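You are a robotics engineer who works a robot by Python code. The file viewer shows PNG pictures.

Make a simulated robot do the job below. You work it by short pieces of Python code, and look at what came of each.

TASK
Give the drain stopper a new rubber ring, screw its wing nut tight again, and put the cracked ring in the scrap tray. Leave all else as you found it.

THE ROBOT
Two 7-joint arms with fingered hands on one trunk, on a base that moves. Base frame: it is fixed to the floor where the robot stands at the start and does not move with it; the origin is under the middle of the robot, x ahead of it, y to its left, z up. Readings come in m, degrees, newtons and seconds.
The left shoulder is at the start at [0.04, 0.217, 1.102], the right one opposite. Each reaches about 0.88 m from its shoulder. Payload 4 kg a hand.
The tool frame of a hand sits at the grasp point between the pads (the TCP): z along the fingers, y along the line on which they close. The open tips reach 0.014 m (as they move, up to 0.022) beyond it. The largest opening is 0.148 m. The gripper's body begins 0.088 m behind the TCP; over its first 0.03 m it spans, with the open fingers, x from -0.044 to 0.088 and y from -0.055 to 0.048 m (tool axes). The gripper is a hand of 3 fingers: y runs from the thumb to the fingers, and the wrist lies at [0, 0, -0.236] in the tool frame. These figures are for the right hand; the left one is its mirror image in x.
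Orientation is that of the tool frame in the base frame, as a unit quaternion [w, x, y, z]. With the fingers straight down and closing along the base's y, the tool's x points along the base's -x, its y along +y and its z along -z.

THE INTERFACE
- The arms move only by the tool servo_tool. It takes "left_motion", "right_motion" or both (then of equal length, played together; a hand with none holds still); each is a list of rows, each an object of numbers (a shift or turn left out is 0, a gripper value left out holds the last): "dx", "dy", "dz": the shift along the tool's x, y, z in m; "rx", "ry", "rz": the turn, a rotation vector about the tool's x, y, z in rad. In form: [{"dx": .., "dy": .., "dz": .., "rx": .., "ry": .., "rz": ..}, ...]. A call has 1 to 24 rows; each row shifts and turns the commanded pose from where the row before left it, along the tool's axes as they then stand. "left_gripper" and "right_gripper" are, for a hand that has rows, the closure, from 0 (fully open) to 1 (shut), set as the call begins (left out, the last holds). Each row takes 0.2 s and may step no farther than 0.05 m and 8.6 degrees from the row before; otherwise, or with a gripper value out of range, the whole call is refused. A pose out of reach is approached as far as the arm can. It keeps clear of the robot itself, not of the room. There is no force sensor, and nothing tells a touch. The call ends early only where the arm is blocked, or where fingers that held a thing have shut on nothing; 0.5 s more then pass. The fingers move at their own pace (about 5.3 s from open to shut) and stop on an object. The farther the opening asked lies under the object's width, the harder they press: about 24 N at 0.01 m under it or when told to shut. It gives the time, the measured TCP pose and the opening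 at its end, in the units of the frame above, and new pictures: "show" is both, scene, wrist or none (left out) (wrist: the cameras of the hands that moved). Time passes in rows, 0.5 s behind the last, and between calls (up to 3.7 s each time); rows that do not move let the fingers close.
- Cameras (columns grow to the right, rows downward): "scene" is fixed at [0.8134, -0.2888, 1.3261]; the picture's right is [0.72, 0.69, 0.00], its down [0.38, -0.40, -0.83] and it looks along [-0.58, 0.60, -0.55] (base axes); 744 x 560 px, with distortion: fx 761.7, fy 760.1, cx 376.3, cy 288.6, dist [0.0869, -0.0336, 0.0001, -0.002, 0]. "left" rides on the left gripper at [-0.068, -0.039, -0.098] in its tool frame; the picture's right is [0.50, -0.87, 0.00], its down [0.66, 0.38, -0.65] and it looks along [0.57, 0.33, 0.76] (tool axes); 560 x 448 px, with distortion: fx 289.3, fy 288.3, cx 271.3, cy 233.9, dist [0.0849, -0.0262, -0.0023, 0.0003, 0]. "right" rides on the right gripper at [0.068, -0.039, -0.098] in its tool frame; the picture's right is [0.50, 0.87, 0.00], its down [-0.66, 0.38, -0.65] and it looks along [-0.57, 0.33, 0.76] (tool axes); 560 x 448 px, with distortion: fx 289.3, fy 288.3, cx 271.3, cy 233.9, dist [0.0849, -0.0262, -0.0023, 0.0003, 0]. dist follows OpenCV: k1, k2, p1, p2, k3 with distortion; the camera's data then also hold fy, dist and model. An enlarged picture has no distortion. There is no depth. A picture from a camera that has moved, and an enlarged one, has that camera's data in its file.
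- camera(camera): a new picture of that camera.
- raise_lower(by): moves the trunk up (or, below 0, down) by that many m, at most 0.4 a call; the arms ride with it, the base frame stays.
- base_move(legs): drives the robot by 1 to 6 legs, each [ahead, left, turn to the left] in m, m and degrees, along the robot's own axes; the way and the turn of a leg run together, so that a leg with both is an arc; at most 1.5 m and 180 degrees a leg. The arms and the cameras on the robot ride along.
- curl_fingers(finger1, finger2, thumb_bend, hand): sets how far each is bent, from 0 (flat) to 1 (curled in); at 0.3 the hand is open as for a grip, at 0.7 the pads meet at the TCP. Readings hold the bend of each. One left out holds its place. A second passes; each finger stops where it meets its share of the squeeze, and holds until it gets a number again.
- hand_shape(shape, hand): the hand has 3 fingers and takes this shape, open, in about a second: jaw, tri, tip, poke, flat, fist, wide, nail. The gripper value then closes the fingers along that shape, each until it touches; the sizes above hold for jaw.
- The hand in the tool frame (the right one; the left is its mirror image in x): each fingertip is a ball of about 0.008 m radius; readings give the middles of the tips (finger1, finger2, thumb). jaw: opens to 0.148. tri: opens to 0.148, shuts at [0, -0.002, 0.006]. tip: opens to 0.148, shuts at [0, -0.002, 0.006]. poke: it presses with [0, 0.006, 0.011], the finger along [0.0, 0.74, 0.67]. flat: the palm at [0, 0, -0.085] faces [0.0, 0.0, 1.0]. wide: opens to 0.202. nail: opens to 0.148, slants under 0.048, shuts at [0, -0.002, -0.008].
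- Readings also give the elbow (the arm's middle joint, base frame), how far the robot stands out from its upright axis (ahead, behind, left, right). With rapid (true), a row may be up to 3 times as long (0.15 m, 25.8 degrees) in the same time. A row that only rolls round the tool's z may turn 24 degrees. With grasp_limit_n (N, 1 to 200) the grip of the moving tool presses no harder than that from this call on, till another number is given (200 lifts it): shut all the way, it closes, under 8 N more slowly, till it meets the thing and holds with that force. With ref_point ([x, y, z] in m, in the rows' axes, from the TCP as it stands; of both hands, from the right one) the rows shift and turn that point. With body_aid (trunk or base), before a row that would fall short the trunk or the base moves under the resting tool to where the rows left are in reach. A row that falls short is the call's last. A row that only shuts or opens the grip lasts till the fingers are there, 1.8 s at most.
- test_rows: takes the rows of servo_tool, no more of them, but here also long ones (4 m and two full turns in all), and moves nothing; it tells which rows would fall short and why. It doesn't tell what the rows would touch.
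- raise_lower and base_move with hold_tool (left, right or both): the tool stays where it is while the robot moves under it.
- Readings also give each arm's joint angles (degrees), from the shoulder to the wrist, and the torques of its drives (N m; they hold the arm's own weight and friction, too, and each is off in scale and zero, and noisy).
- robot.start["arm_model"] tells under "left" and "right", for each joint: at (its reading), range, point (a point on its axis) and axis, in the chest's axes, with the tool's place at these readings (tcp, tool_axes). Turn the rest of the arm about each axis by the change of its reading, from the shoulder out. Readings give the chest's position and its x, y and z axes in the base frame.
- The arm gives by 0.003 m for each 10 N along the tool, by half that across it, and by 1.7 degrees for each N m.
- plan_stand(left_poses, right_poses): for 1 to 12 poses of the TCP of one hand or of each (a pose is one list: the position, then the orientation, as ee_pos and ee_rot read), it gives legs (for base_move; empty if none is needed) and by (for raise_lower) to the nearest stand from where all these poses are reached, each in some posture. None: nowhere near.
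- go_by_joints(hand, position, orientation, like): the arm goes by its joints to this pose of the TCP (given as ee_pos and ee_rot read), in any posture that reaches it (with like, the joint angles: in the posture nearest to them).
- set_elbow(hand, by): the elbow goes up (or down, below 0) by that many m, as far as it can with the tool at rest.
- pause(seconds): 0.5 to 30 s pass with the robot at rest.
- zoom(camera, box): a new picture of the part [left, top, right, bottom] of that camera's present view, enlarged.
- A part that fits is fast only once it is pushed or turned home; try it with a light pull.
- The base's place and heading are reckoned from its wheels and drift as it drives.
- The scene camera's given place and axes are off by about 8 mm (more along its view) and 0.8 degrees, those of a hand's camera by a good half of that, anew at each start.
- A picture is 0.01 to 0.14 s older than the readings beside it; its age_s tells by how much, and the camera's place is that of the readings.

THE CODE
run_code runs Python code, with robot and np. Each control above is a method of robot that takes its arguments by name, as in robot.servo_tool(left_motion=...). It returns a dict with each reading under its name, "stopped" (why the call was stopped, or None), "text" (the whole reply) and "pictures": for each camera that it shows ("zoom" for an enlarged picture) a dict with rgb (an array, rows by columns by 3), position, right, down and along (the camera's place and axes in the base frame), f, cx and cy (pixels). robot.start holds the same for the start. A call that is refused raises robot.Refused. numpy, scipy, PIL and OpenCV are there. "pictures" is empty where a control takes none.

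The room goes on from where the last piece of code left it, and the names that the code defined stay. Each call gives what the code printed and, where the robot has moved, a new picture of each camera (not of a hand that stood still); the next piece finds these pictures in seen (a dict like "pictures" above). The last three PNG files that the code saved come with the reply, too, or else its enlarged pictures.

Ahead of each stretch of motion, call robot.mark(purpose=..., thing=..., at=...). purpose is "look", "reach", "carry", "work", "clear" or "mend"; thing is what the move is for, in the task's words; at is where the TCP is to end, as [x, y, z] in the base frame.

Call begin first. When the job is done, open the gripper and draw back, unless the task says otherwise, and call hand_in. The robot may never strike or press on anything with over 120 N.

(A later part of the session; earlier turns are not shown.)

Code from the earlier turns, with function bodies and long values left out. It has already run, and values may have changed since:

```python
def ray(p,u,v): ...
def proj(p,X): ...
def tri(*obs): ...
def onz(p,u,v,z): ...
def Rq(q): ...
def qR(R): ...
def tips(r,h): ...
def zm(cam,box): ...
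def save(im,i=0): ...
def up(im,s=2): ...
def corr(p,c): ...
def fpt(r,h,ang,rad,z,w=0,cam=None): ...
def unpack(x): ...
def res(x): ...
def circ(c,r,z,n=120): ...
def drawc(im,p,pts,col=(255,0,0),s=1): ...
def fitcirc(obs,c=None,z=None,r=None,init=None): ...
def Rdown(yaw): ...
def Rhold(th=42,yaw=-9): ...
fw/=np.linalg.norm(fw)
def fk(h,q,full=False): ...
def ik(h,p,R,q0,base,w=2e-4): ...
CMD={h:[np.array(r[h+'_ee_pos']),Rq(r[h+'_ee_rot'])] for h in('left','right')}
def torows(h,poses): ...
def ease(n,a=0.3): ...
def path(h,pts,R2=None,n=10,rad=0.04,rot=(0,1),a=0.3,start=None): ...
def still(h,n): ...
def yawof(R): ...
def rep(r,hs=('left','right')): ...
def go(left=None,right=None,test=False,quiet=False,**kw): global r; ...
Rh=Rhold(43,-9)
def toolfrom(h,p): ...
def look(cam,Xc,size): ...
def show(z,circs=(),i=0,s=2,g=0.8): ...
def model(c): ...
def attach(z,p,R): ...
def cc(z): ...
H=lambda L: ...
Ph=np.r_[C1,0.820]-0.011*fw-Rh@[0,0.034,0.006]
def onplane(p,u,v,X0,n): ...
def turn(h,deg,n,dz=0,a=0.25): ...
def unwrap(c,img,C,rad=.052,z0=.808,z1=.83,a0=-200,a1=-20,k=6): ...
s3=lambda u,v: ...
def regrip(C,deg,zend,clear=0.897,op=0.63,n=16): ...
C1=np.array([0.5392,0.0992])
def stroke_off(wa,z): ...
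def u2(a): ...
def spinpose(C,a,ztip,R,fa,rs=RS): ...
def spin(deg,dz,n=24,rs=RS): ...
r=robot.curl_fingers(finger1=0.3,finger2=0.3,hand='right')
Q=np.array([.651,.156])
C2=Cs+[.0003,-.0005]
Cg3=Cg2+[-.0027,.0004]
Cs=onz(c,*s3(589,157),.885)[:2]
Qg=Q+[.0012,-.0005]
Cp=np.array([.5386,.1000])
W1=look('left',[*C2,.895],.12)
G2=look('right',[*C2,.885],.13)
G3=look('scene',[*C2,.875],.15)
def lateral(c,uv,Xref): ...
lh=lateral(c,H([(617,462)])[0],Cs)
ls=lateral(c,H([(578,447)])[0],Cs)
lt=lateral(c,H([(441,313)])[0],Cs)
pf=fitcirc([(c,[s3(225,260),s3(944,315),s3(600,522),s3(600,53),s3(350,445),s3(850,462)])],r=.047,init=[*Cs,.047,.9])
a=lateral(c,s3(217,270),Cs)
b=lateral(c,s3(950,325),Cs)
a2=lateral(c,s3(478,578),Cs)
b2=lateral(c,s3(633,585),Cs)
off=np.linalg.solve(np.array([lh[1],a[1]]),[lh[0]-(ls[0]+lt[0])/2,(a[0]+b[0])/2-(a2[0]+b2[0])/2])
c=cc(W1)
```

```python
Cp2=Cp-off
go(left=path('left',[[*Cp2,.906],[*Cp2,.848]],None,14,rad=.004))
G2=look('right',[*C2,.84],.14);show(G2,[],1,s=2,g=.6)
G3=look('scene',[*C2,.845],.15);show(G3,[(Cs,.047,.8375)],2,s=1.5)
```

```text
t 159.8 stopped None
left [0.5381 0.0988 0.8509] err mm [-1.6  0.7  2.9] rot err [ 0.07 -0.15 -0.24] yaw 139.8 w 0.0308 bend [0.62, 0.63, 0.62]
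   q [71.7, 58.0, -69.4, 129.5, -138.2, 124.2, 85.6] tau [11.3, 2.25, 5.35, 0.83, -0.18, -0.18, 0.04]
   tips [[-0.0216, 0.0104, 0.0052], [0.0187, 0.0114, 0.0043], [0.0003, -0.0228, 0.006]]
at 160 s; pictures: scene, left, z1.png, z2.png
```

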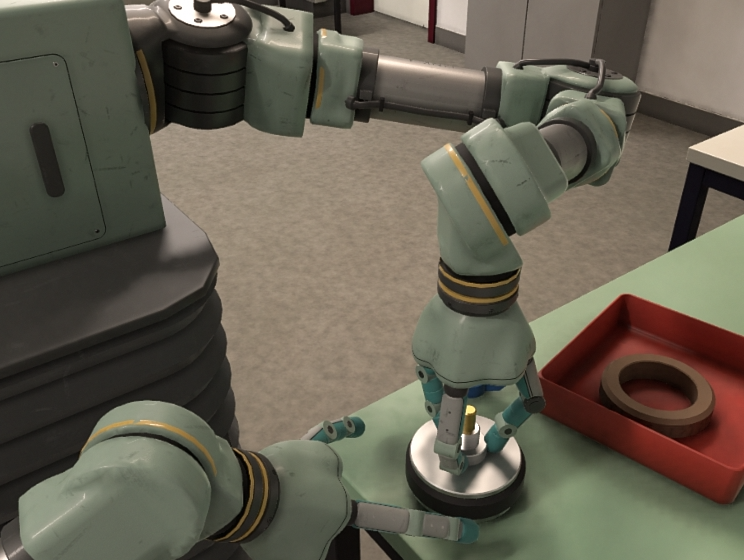

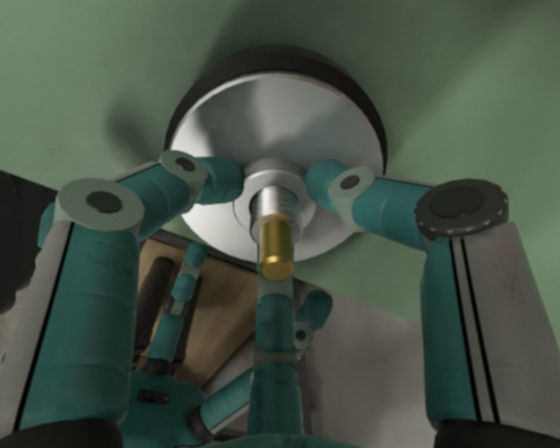

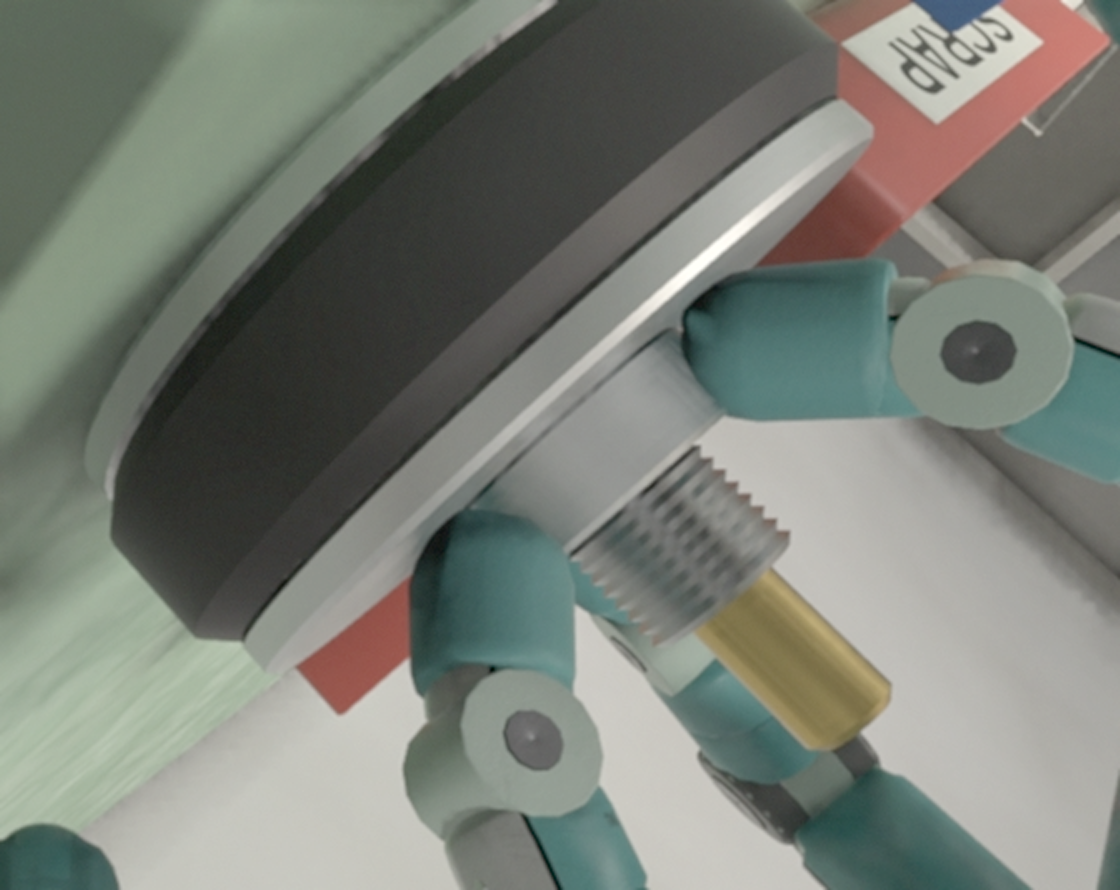

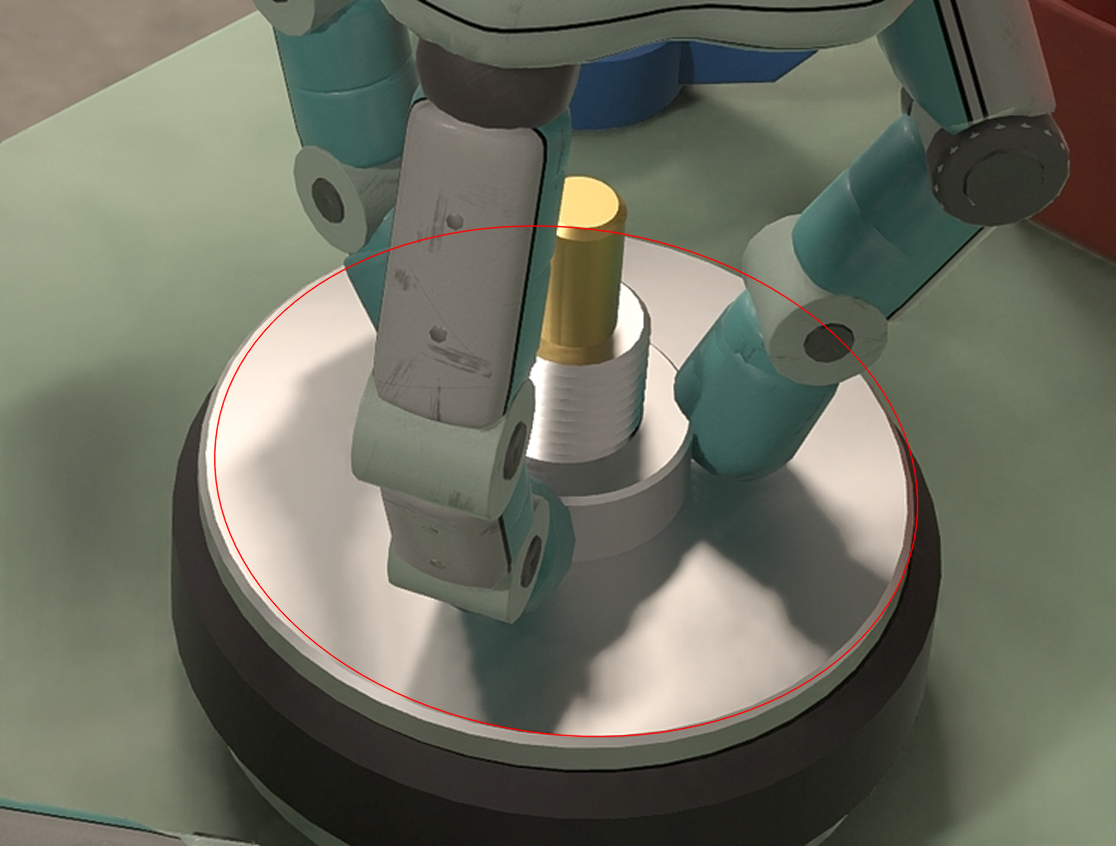

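```python
C3=np.array([.5382,.0995])
Ph2=np.r_[C3,0.8225]-0.0105*fw-Rh@[0,0.034,0.006];print(Ph2,Ph)
Nn=np.array([.4658,.1998])
robot.mark(purpose='reach',thing='wing nut',at=[float(Nn[0]),float(Nn[1]),0.814])
pl=path('left',[[*Cp2,.850]],None,3);pl+=path('left',[[*Cp2,.915],[*Nn,.91],[*Nn,.818]],Rdown(145),16,rad=.025,a=.35,start=pl[-1])
pr=still('right',9)+path('right',[Ph2],Rh,10)
go(left=pl,right=pr,left_gripper=0.65)
W1=look('left',[*Nn,.815],.13);show(W1,[(r['left_ee_pos'],.0162,.8167)],0,s=1.5)
G3=look('scene',[*C3,.84],.2);show(G3,model(C3)[:1]+model(C3)[2:3],2,s=1.5);print(tips(r,'right'))
```

```text
[0.5322 0.0619 0.8017] [0.5328 0.0612 0.7992]
t 165.1 stopped None
left [0.4664 0.2011 0.8276] err mm [0.6 1.3 9.6] rot err [ 1.21 -1.1   0.45] yaw 145.5 w 0.0522 bend [0.56, 0.56, 0.56]
   q [61.2, 81.5, -67.8, 141.4, -134.3, 109.4, 89.2] tau [0.79, 1.89, -0.19, 1.23, 0.8, -0.32, 0.01]
   tips [[-0.0296, 0.0168, 0.0054], [0.03, 0.0183, 0.0057], [0.0002, -0.0308, 0.004]]
right [0.5322 0.0638 0.8033] err mm [-0.   1.9  1.6] rot err [-0.11 -0.31  0.24] yaw -8.4 w 0.1265 bend [0.3, 0.3, 0.3]
   q [52.8, 2.9, -71.7, 101.6, -142.5, 74.2, 153.9] tau [16.8, -4.96, 7.24, 3.44, 0.17, -0.39, 0.16]
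   tips [[0.0713, 0.0403, 0.006], [-0.0696, 0.041, 0.0066], [0.0005, -0.0817, 0.0062]]
[[0.4665 0.1062 0.8282]
 [0.6058 0.0857 0.8291]
 [0.5242 0.0132 0.7394]]
at 165 s; pictures: scene, right, left, z0.png, z2.png
```

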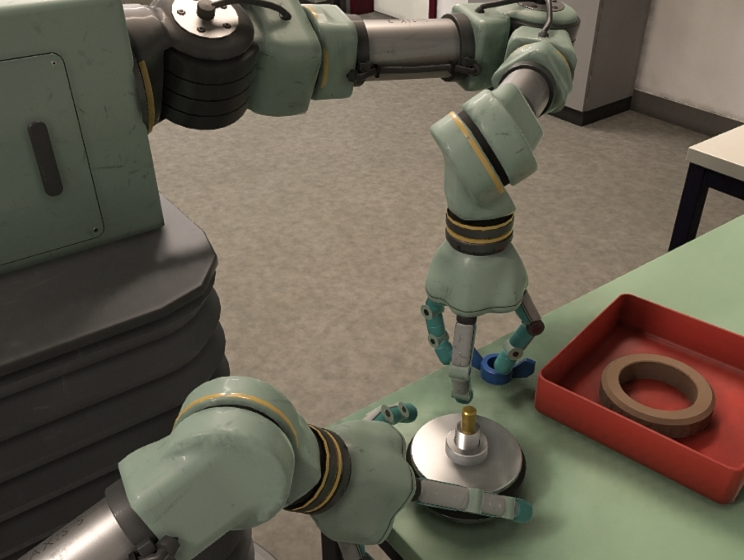

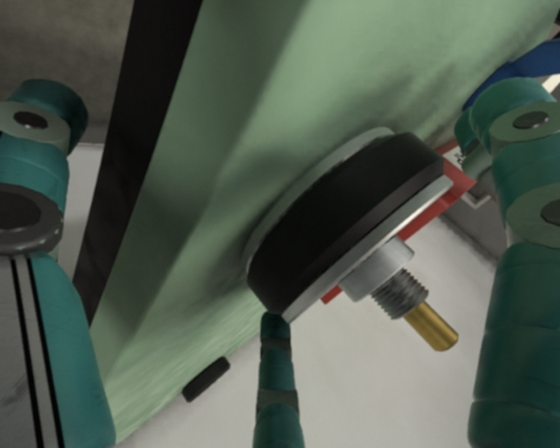

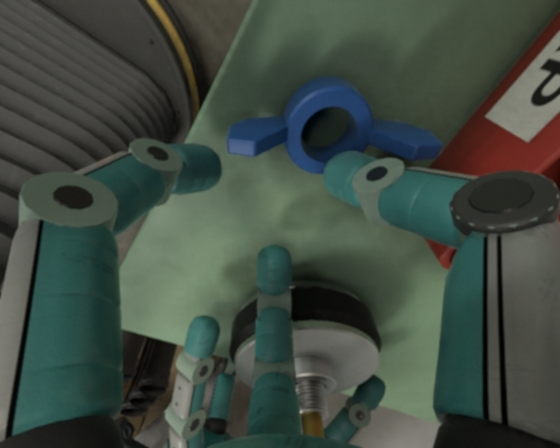

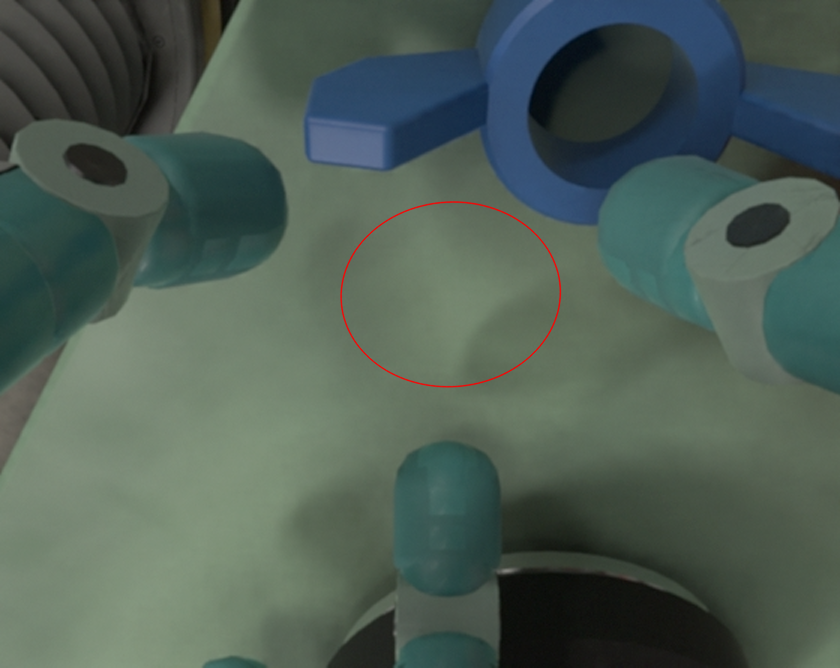

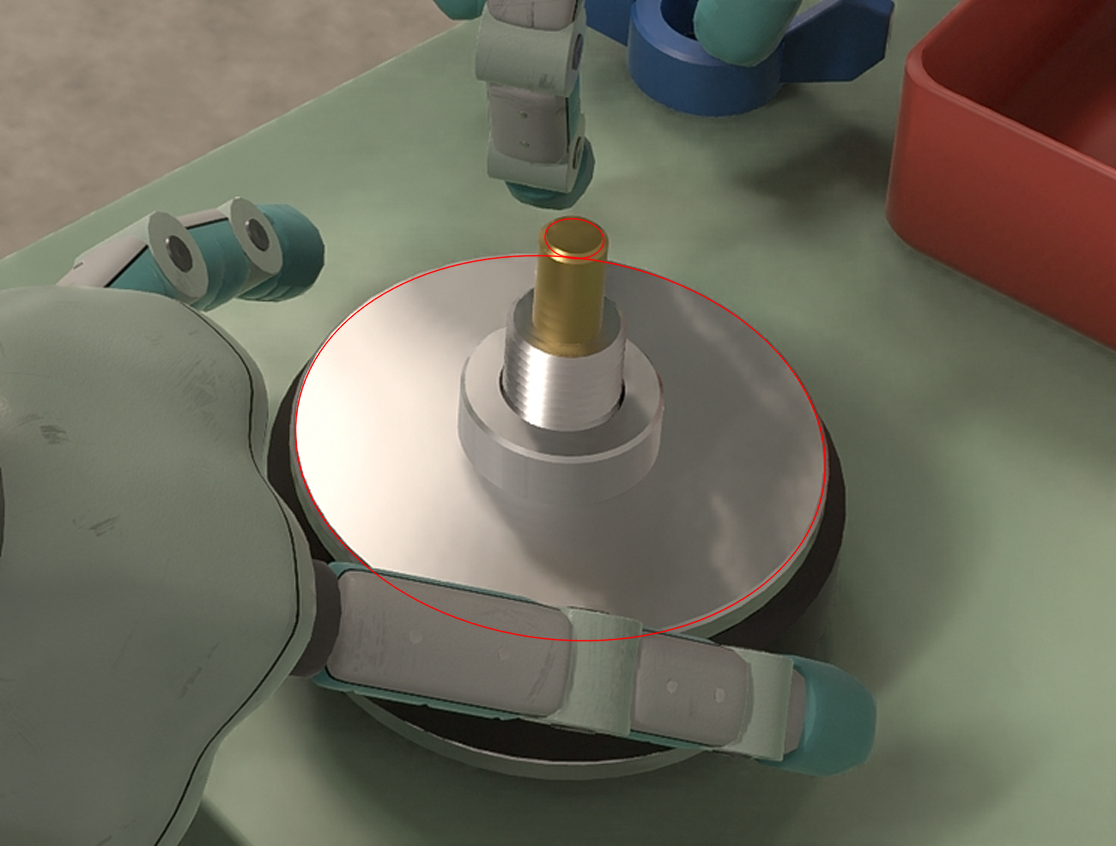

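```python
robot.mark(purpose='mend',thing='wing nut',at=[0.467,0.233,0.814])
go(left=path('left',[[*Nn,.853]],None,5))
W1=look('left',[.467,.228,.82],.13);show(W1,[],0,s=1.5)
G3=look('scene',[.467,.228,.82],.13);show(G3,[],1,s=1.5)
```

```text
t 166.5 stopped None
left [0.4641 0.2014 0.8553] err mm [-1.7  1.6  2.3] rot err [0.07 0.22 0.2 ] yaw 145.2 w 0.0518 bend [0.56, 0.56, 0.56]
   q [64.9, 81.9, -64.7, 141.4, -129.5, 113.8, 86.3] tau [7.03, 4.02, 5.55, 1.01, 0.09, 0.07, -0.01]
   tips [[-0.0296, 0.0168, 0.0054], [0.03, 0.0183, 0.0057], [-0.0003, -0.0348, 0.0065]]
at 167 s; pictures: scene, left, z0.png, z1.png
```

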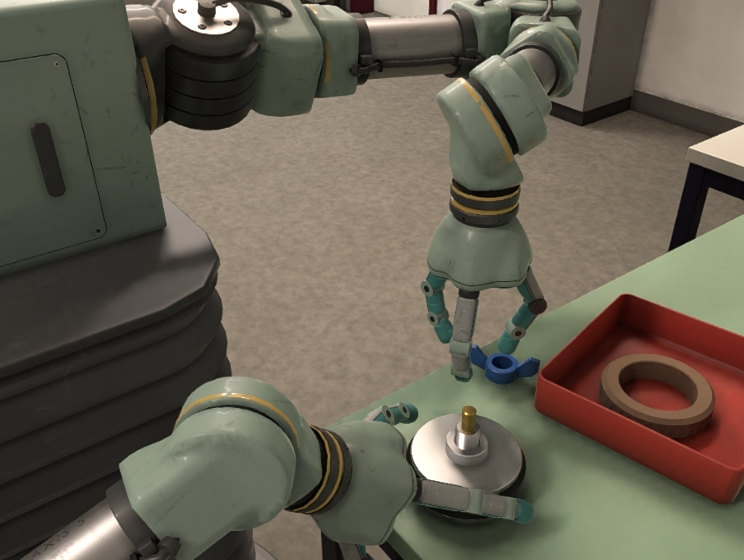

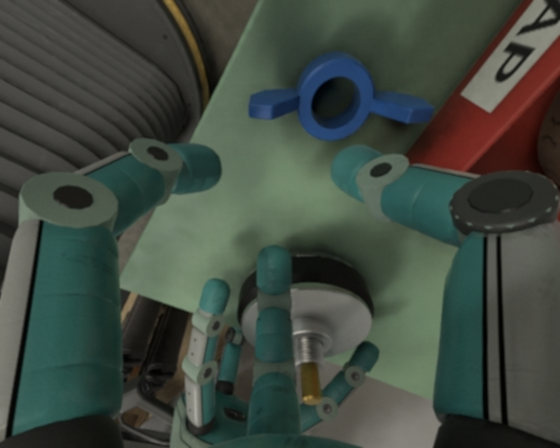

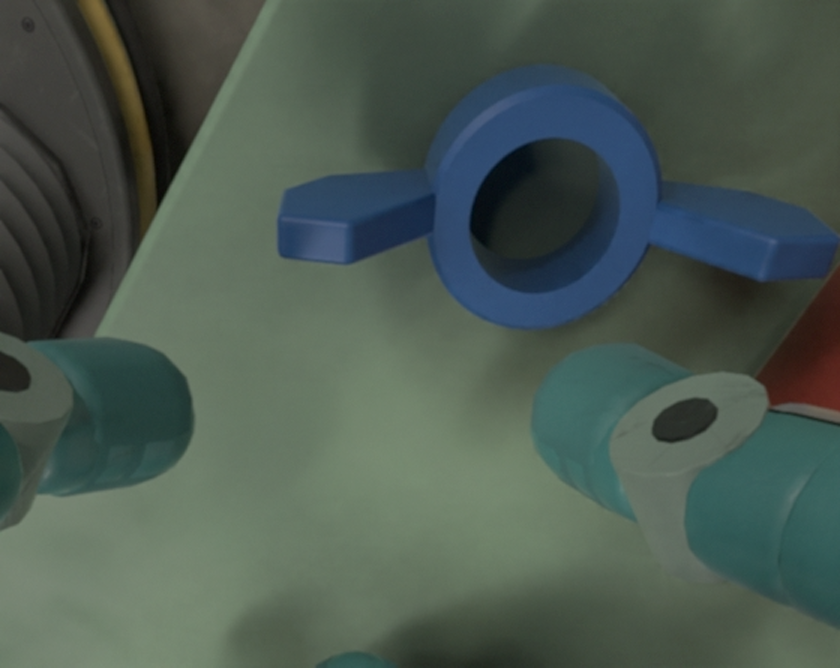

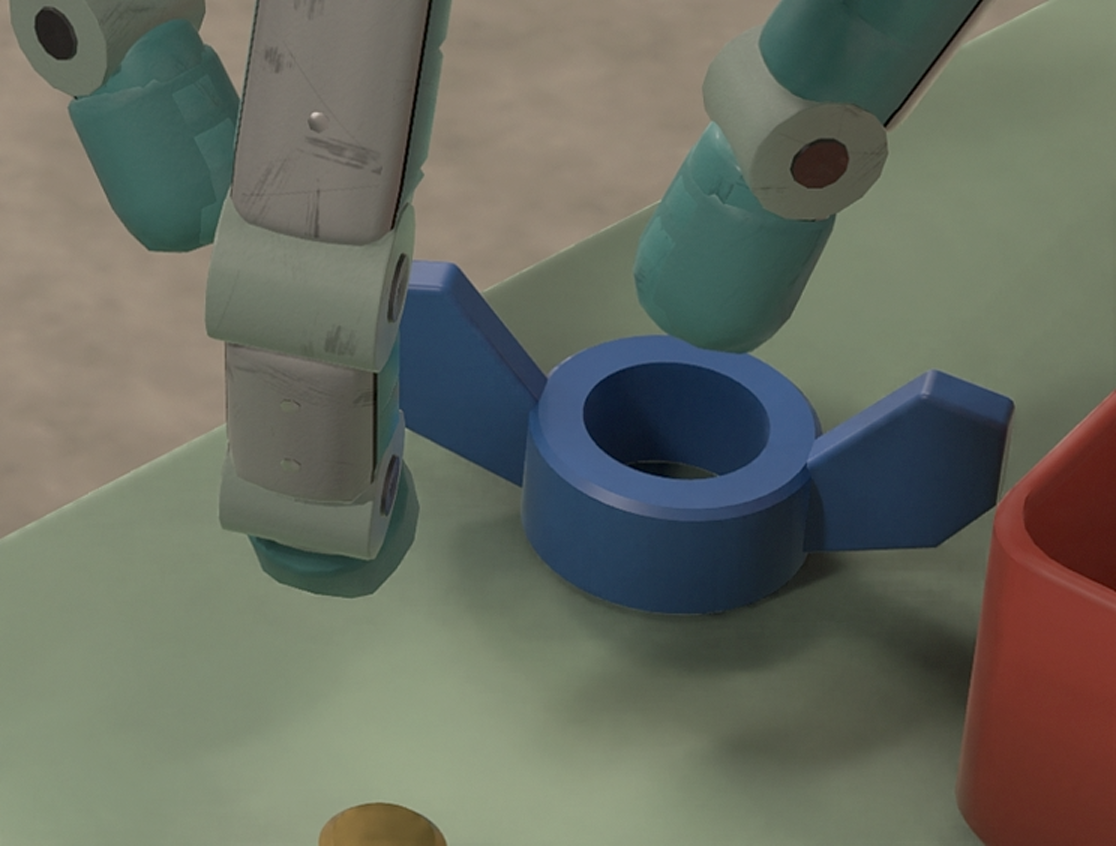

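```python
c=cc(W1);nb=fitcirc([(c,[s3(470,225),s3(620,208),s3(555,138),s3(537,293)])],z=.8167,init=[.47,.23,.011,.817]);a=onz(c,*s3(316,242),.8315);b=onz(c,*s3(798,261),.8315);wa=np.degrees(np.arctan2(*(b-a)[[1,0]]));print(nb,(a+b)/2,wa)
c=cc(G3);ns=onz(c,*s3(676,420),.8167);a=onz(c,*s3(448,276),.8315);b=onz(c,*s3(928,385),.8315);print(ns,(a+b)/2,np.degrees(np.arctan2(*(b-a)[[1,0]])))
print('tray corner',onz(c,*s3(997,520),.847),onz(c,*s3(1114,393),.847))
Nn2=nb[0]-(np.array(r['left_ee_pos'][:2])-CMD['left'][0][:2]);print(Nn2)
yg=wa+120
print('thumb outer',nb[0]+.058*u2(yg+270)[:2]+.009*u2(yg+180)[:2])
go(left=path('left',[[*Nn2,.851]],Rdown(yg),5))
W1=look('left',[*nb[0],.82],.13);show(W1,[(r['left_ee_pos'],.0112,.8167)],0,s=1.5)
```

```text
(array([0.4745, 0.2414]), np.float64(0.0108), 0.8167, np.float64(0.0)) [0.4738 0.2417 0.8315] 23.059782458573654
[0.4741 0.2413 0.8167] [0.4751 0.2397 0.8315] 22.592246435859913
tray corner [0.5298 0.2192 0.847 ] [0.5267 0.2463 0.847 ]
[0.4762 0.2398]
thumb outer [0.5166 0.2823]
t 168.0 stopped None
left [0.4742 0.2401 0.8536] err mm [-2.   0.3  2.6] rot err [-0.14  0.29  0.36] yaw 143.4 w 0.0518 bend [0.56, 0.56, 0.56]
   q [63.1, 88.0, -64.9, 136.4, -126.7, 108.8, 76.5] tau [5.17, 5.49, 5.4, 1.21, -0.02, -0.12, 0.05]
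   tips [[-0.0296, 0.0168, 0.0054], [0.03, 0.0183, 0.0057], [-0.0003, -0.0348, 0.0065]]
at 168 s; pictures: scene, left, z0.png
```

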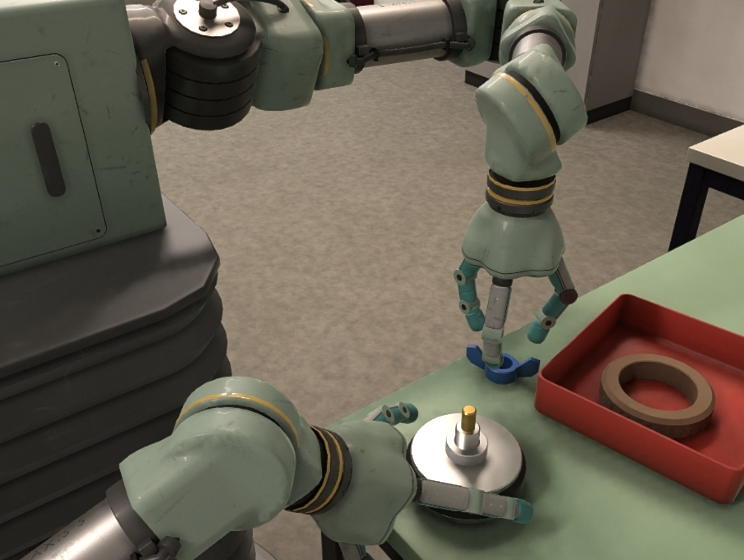

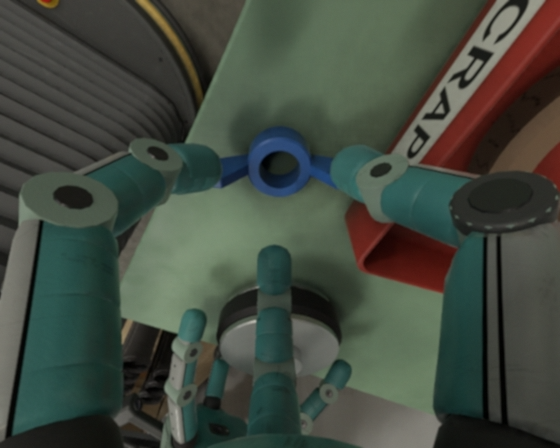

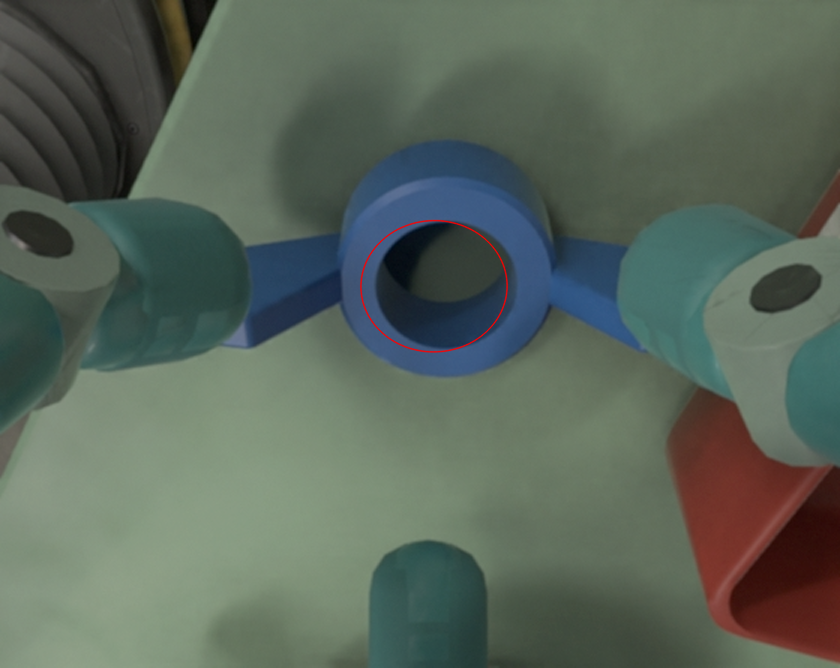

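```python
Nn3=Nn2+[.0014,.0008]
robot.mark(purpose='reach',thing='wing nut',at=[float(Nn3[0]),float(Nn3[1]),0.815])
go(left=path('left',[[*Nn3,.8135]],None,6),left_gripper=0.675)
assert abs(r['left_ee_pos'][2]-.815)<.0035
go(left=still('left',4),right=path('right',[Ph2-[0,.0008,.0005]],None,4),left_gripper=0.88)
robot.mark(purpose='reach',thing='drain stopper',at=[float(a) for a in Ph2])
r=robot.curl_fingers(finger1=0.7,finger2=0.7,hand='right');rep(r);print(tips(r,'right'))
W1=look('left',[*nb[0],.82],.11);show(W1,[],0,s=1.5)
G2=look('right',[*C3,.835],.16);show(G2,[],1,s=1.5,g=.6)
G3=look('scene',[*C3,.84],.2);show(G3,model(C3)[:1]+model(C3)[2:3],2,s=1.5)
```

```text
t 169.7 stopped None
left [0.4773 0.2418 0.814 ] err mm [-0.3  1.2  0.5] rot err [-0.18  0.18  0.36] yaw 143.4 w 0.0471 bend [0.57, 0.58, 0.57]
   q [58.1, 87.1, -68.2, 134.9, -129.6, 101.3, 79.8] tau [5.09, 5.54, 5.14, 1.67, -0.04, -0.03, 0.03]
   tips [[-0.0264, 0.0159, 0.0058], [0.0273, 0.0166, 0.0054], [0.0006, -0.0315, 0.0062]]
t 171.2 stopped None
left [0.4774 0.2408 0.8142] err mm [-0.2  0.2  0.7] rot err [-0.14  0.29  0.36] yaw 143.4 w 0.0306 bend [0.62, 0.62, 0.62]
   q [58.1, 87.1, -68.3, 134.8, -129.5, 101.1, 79.8] tau [5.98, 5.93, 5.68, 1.48, -0.04, 0.01, 0.01]
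   tips [[-0.0189, 0.011, 0.0051], [0.0203, 0.0112, 0.0054], [-0.0008, -0.0209, 0.0053]]
right [0.5318 0.0621 0.8022] err mm [-0.4  1.   1. ] rot err [-0.22 -0.25  0.13] yaw -8.6 w 0.1265 bend [0.3, 0.3, 0.3]
   q [52.8, 3.2, -71.7, 102.2, -142.7, 74.3, 154.1] tau [16.02, -4.06, 6.89, 3.6, 0.06, -0.4, 0.19]
   tips [[0.0713, 0.0403, 0.006], [-0.0696, 0.041, 0.0066], [0.0005, -0.0817, 0.0062]]
t 172.1 stopped None
left [0.4773 0.241  0.8142] err mm [-0.3  0.4  0.7] rot err [-0.25  0.33  0.36] yaw 143.4 w 0.0306 bend [0.62, 0.62, 0.62]
   q [58.1, 87.1, -68.3, 134.8, -129.5, 101.2, 79.8] tau [5.88, 5.65, 5.7, 1.49, -0.05, 0.08, 0.04]
   tips [[-0.0204, 0.0113, 0.0052], [0.0203, 0.0112, 0.0054], [-0.0008, -0.0209, 0.0053]]
right [0.5323 0.0626 0.8047] err mm [0.1 1.5 3.5] rot err [-0.12 -0.41  0.19] yaw -8.4 w 0.1106 bend [0.39, 0.39, 0.31]
   q [52.8, 3.2, -71.6, 102.3, -142.6, 74.3, 154.1] tau [14.76, -2.03, 5.58, 2.76, 0.19, 0.33, 0.1]
   tips [[0.0563, 0.0307, 0.0109], [-0.0578, 0.0301, 0.0101], [0.0005, -0.0817, 0.0062]]
[[0.481  0.0998 0.8193]
 [0.5936 0.0814 0.8202]
 [0.5244 0.012  0.7408]]
at 172 s; pictures: scene, right, left, z0.png, z1.png, z2.png
```

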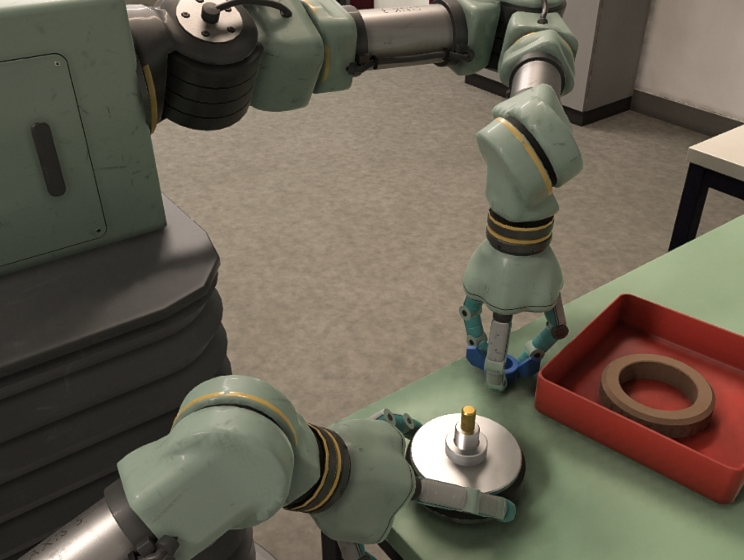

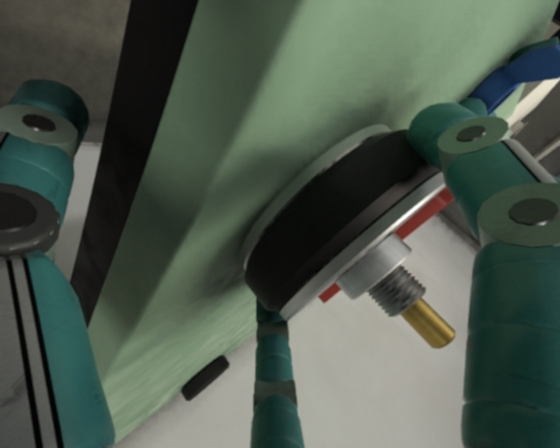

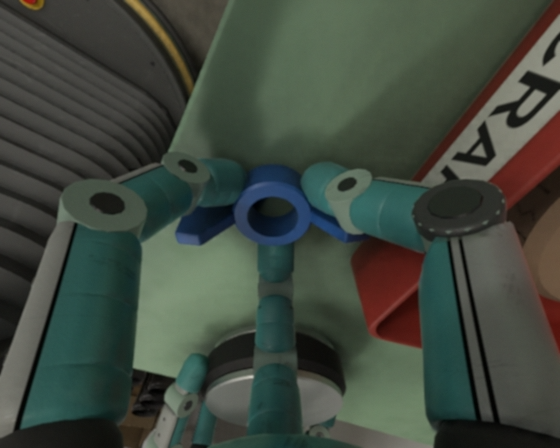

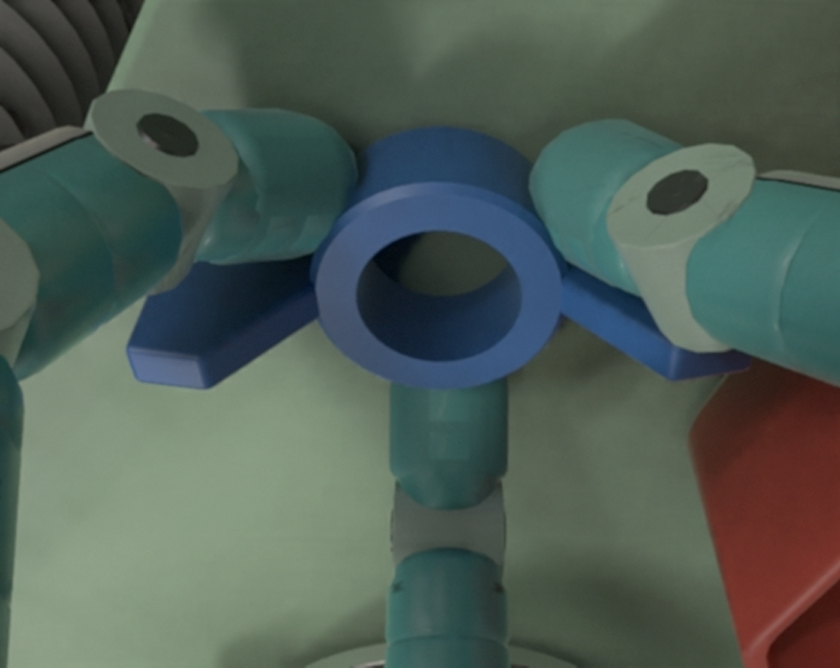

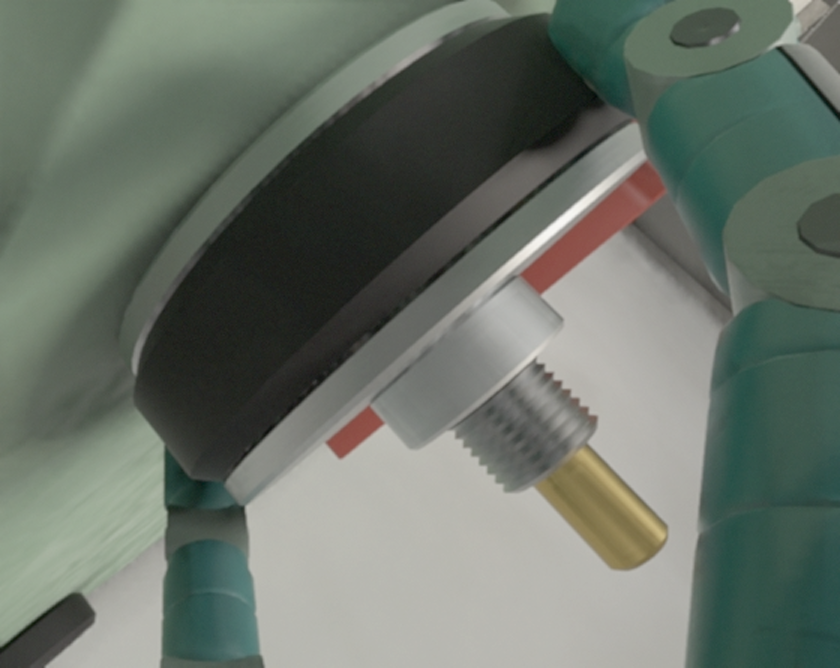

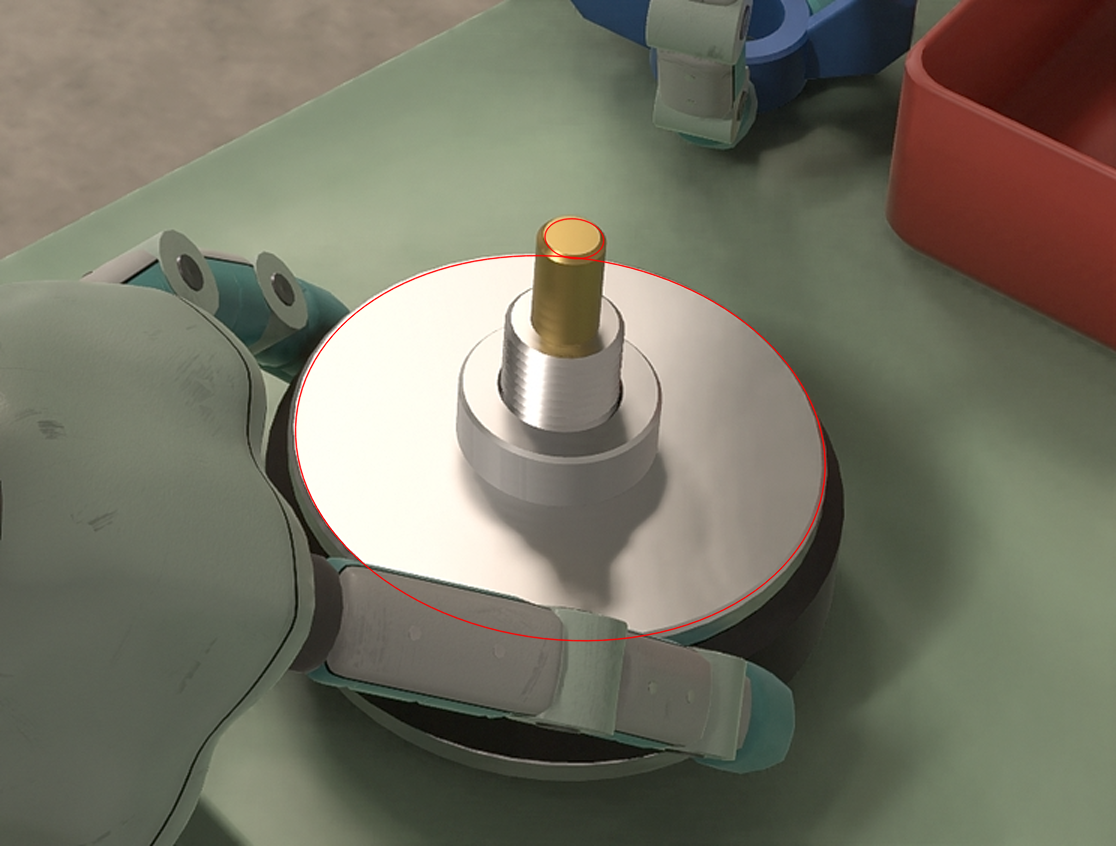

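```python
c=cc(G3);Cs=onz(c,*s3(572,235),.885)[:2];print('stud',Cs)
for uv in[(268,470),(267,400),(300,520)]:
    W=onplane(c,*s3(*uv),np.array(r['right_ee_pos']),Rh[:,0]);print('palm edge',(W-np.r_[Cs,0])@fw,W[2])
Cq=np.array([.5394,.0986])
robot.mark(purpose='carry',thing='wing nut',at=[float(Cq[0]),float(Cq[1]),0.871])
pl=path('left',[[*Nn3,.93],[*Cq,.93],[*Cq,.908]],Rdown(215),22,rad=.035,rot=(.2,.95),a=.35)
print(max(np.degrees(abs(w['rz'])) for w in torows('left',pl)))
go(left=pl)
W1=look('left',[*C3,.895],.10);show(W1,[],0,s=1.5)
G2=look('right',[*C3,.885],.10);show(G2,[],1,s=1.5)
G3=look('scene',[*C3,.885],.10);show(G3,[],2,s=1.5)
```

```text
stud [0.5375 0.0999]
palm edge -0.0671623130405316 0.870965110076511
palm edge -0.06763970970439928 0.8872381492454324
palm edge -0.06000649247212819 0.8546490025908908
5.826178635567289
t 176.9 stopped None
left [0.5361 0.0986 0.9098] err mm [-3.3  0.   1.8] rot err [-0.33 -0.1  -0.2 ] yaw -145.2 w 0.0306 bend [0.62, 0.62, 0.62]
   q [74.1, 55.9, -59.0, 129.0, -140.1, 140.2, 152.0] tau [11.87, 2.11, 5.94, 0.93, -0.02, -0.1, 0.1]
   tips [[-0.0204, 0.0113, 0.0052], [0.0197, 0.0123, 0.0046], [-0.0008, -0.0209, 0.0053]]
at 177 s; pictures: scene, left, z0.png, z1.png, z2.png
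```

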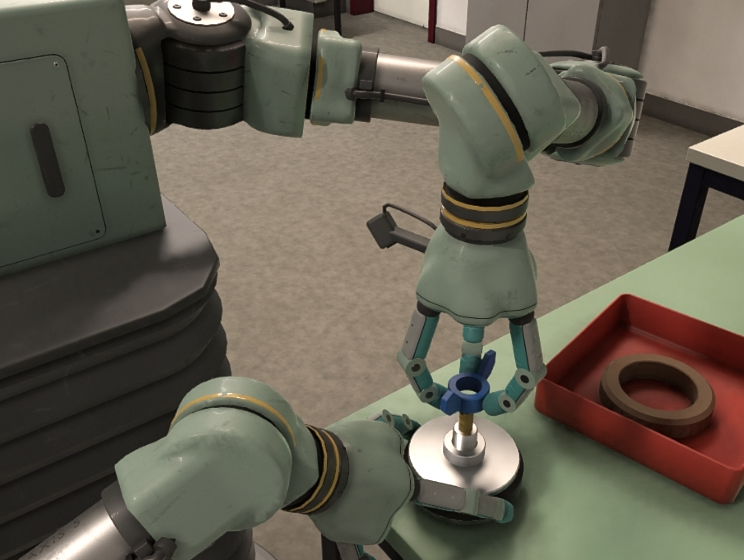

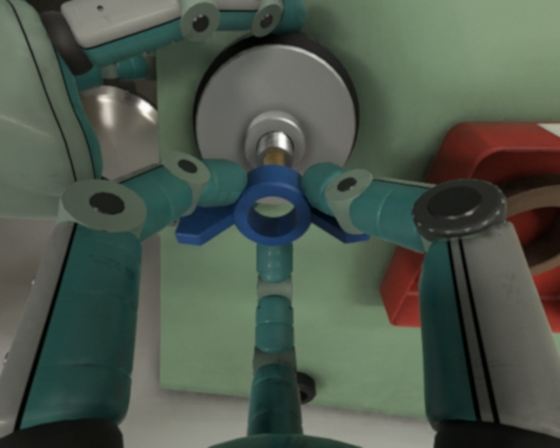

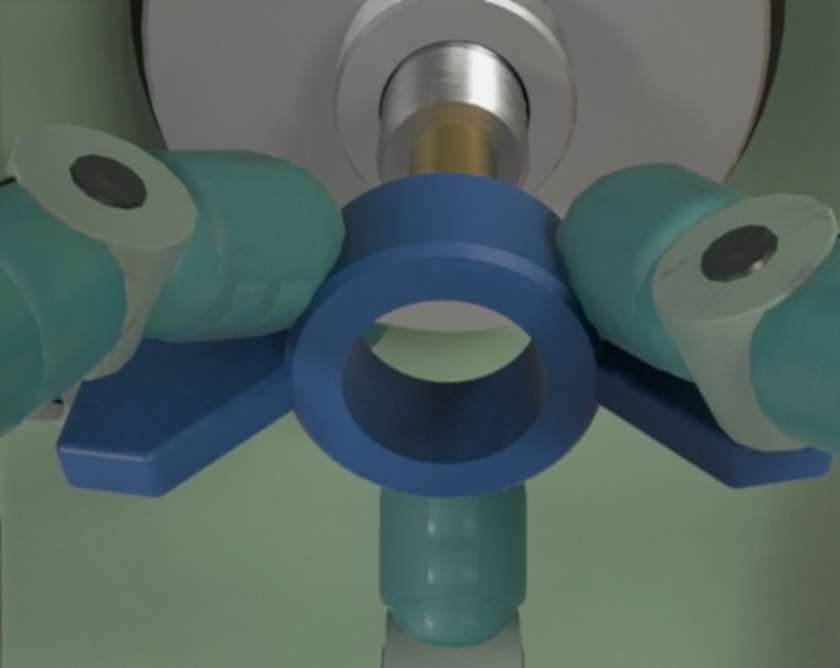

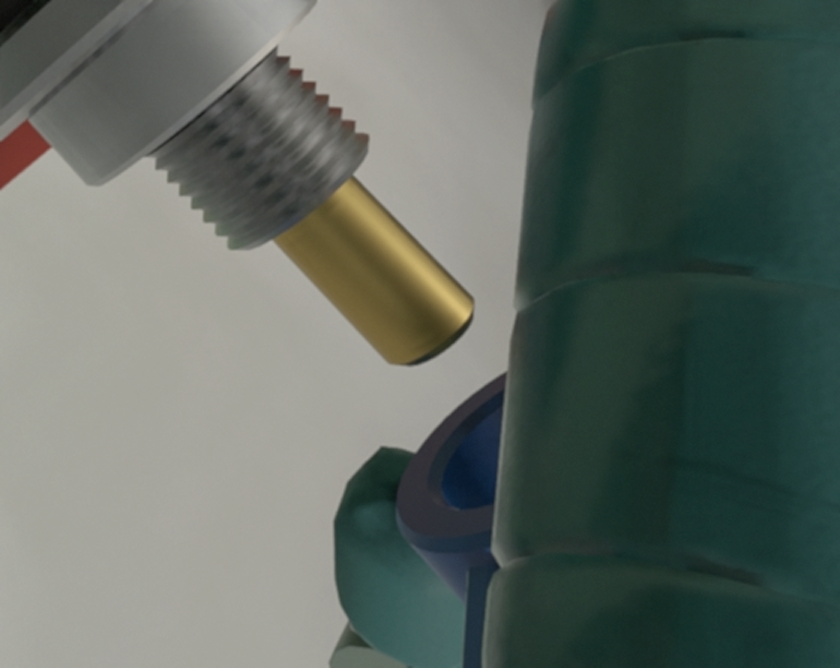

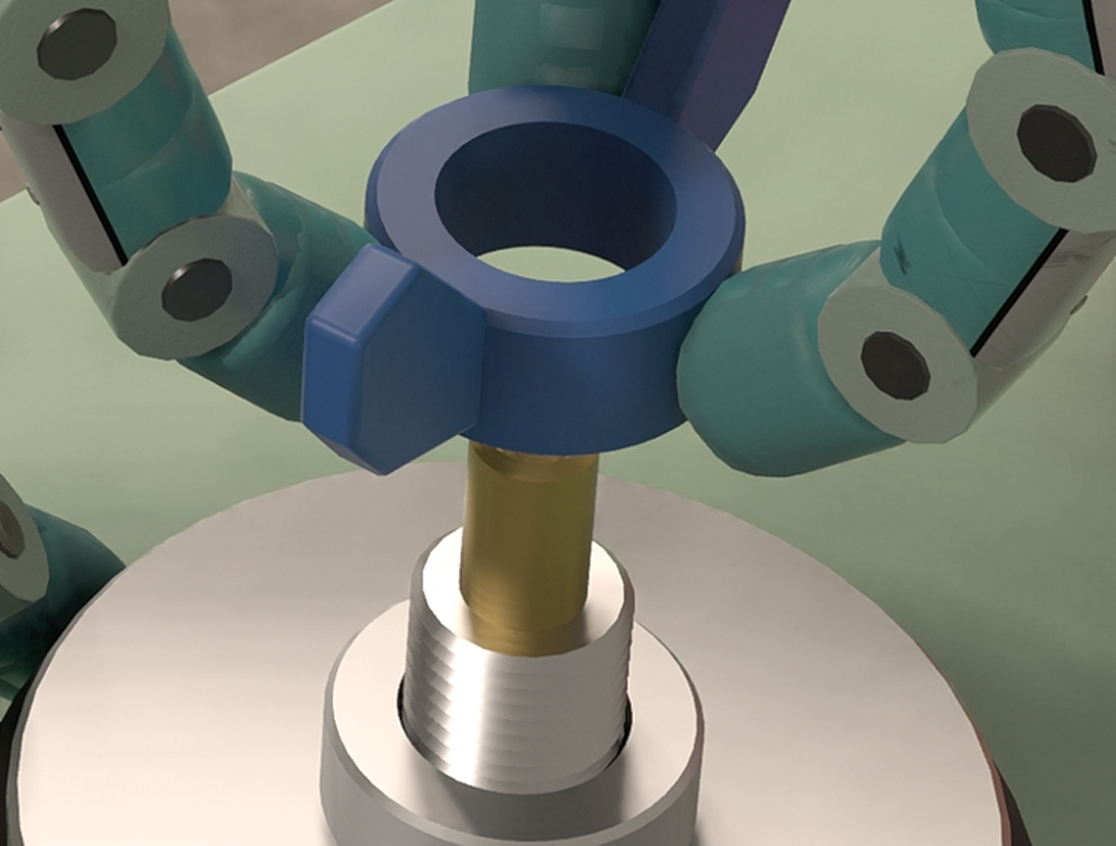

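```python
c=cc(G3);Cs=onz(c,*s3(523,586),.8648)[:2];print('stem top',Cs,'collar',fitcirc([(c,[s3(334,700),s3(697,725),s3(520,831)])],z=.8484))
a=lateral(c,s3(365,210),Cs);b=lateral(c,s3(745,235),Cs);a2=lateral(c,s3(409,590),Cs);b2=lateral(c,s3(634,600),Cs)
dS=(a[0]+b[0]-a2[0]-b2[0])/2;tS=a[1];print('scene',dS,tS,(a[0]-b[0])/2,lateral(c,s3(556,202),Cs))
c=cc(W1);n1=lateral(c,s3(445,381),Cs);s1=lateral(c,s3(453,160),Cs);print('left',n1,s1);dL=n1[0]-s1[0];tL=n1[1]
c=cc(G2);n2=lateral(c,s3(402,527),Cs);s2=lateral(c,s3(437,335),Cs);print('right',n2,s2);dR=n2[0]+(a[0]-b[0])/2-s2[0];tR=n2[1]
off,*_=np.linalg.lstsq(np.array([tS,tL,tR*.5]),[dS,dL,dR*.5],rcond=None);print(dS,dL,dR,off,np.array([tS,tL,tR])@off)
rep(r,['right']);print(tips(r,'right'))
```

```text
stem top [0.5367 0.098 ] collar (array([0.5357, 0.0996]), np.float64(0.0173), 0.8484, np.float64(0.0))
scene -0.0004174367088940435 [-0.8128 -0.5826] 0.01700861922190734 (np.float64(-0.00033122395037550855), array([-0.8128, -0.5826]), np.float64(0.9119507096017181))
left (np.float64(-0.0007351026344449769), array([-0.0903,  0.9959]), np.float64(0.9113066802218799)) (np.float64(0.00015684686791550087), array([-0.0903,  0.9959]), np.float64(0.8613930152252531))
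right (np.float64(-0.017959088606607897), array([-0.8232,  0.5677]), np.float64(0.8988626178371529)) (np.float64(-0.0003348793504842275), array([-0.8232,  0.5677]), np.float64(0.8856694557702978))
-0.0004174367088940435 -0.0008919495023604777 -0.000615590034216331 [ 0.0009 -0.0007] [-0.0003 -0.0008 -0.0011]
t 176.9 stopped None
right [0.5319 0.0621 0.8054] err mm [-0.3  1.   4.2] rot err [ 0.13 -0.43  0.19] yaw -8.4 w 0.1102 bend [0.39, 0.4, 0.31]
   q [52.8, 3.3, -71.5, 102.5, -142.7, 74.3, 154.2] tau [15.1, -3.0, 5.1, 2.45, 0.04, 0.25, 0.14]
   tips [[0.0576, 0.0302, 0.0113], [-0.0558, 0.0295, 0.0103], [0.0005, -0.0817, 0.0062]]
[[0.4793 0.0994 0.8195]
 [0.5912 0.0808 0.8204]
 [0.524  0.0117 0.7412]]
at 177 s; pictures: none, as the robot has not moved
```

```python
Cq2=Cq-off
go(left=path('left',[[*Cq2,.902],[*Cq2,.868]],None,10,rad=.003))
G2=look('right',[*Cs,.86],.10);show(G2,[],1,s=1.5)
G3=look('scene',[*C1,.86],.10);show(G3,[],2,s=1.5)
```

```text
t 179.2 stopped None
left [0.5365 0.0984 0.8702] err mm [-2.  -0.9  2.2] rot err [-0.33 -0.1  -0.2 ] yaw -145.2 w 0.0293 bend [0.63, 0.62, 0.62]
   q [67.5, 56.3, -59.4, 129.6, -143.0, 135.2, 153.9] tau [11.04, 3.17, 5.15, 0.6, -0.38, -0.33, 0.0]
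   tips [[-0.0191, 0.0113, 0.006], [0.0204, 0.0107, 0.0071], [0.0002, -0.0204, 0.0054]]
at 179 s; pictures: scene, left, z1.png, z2.png
```

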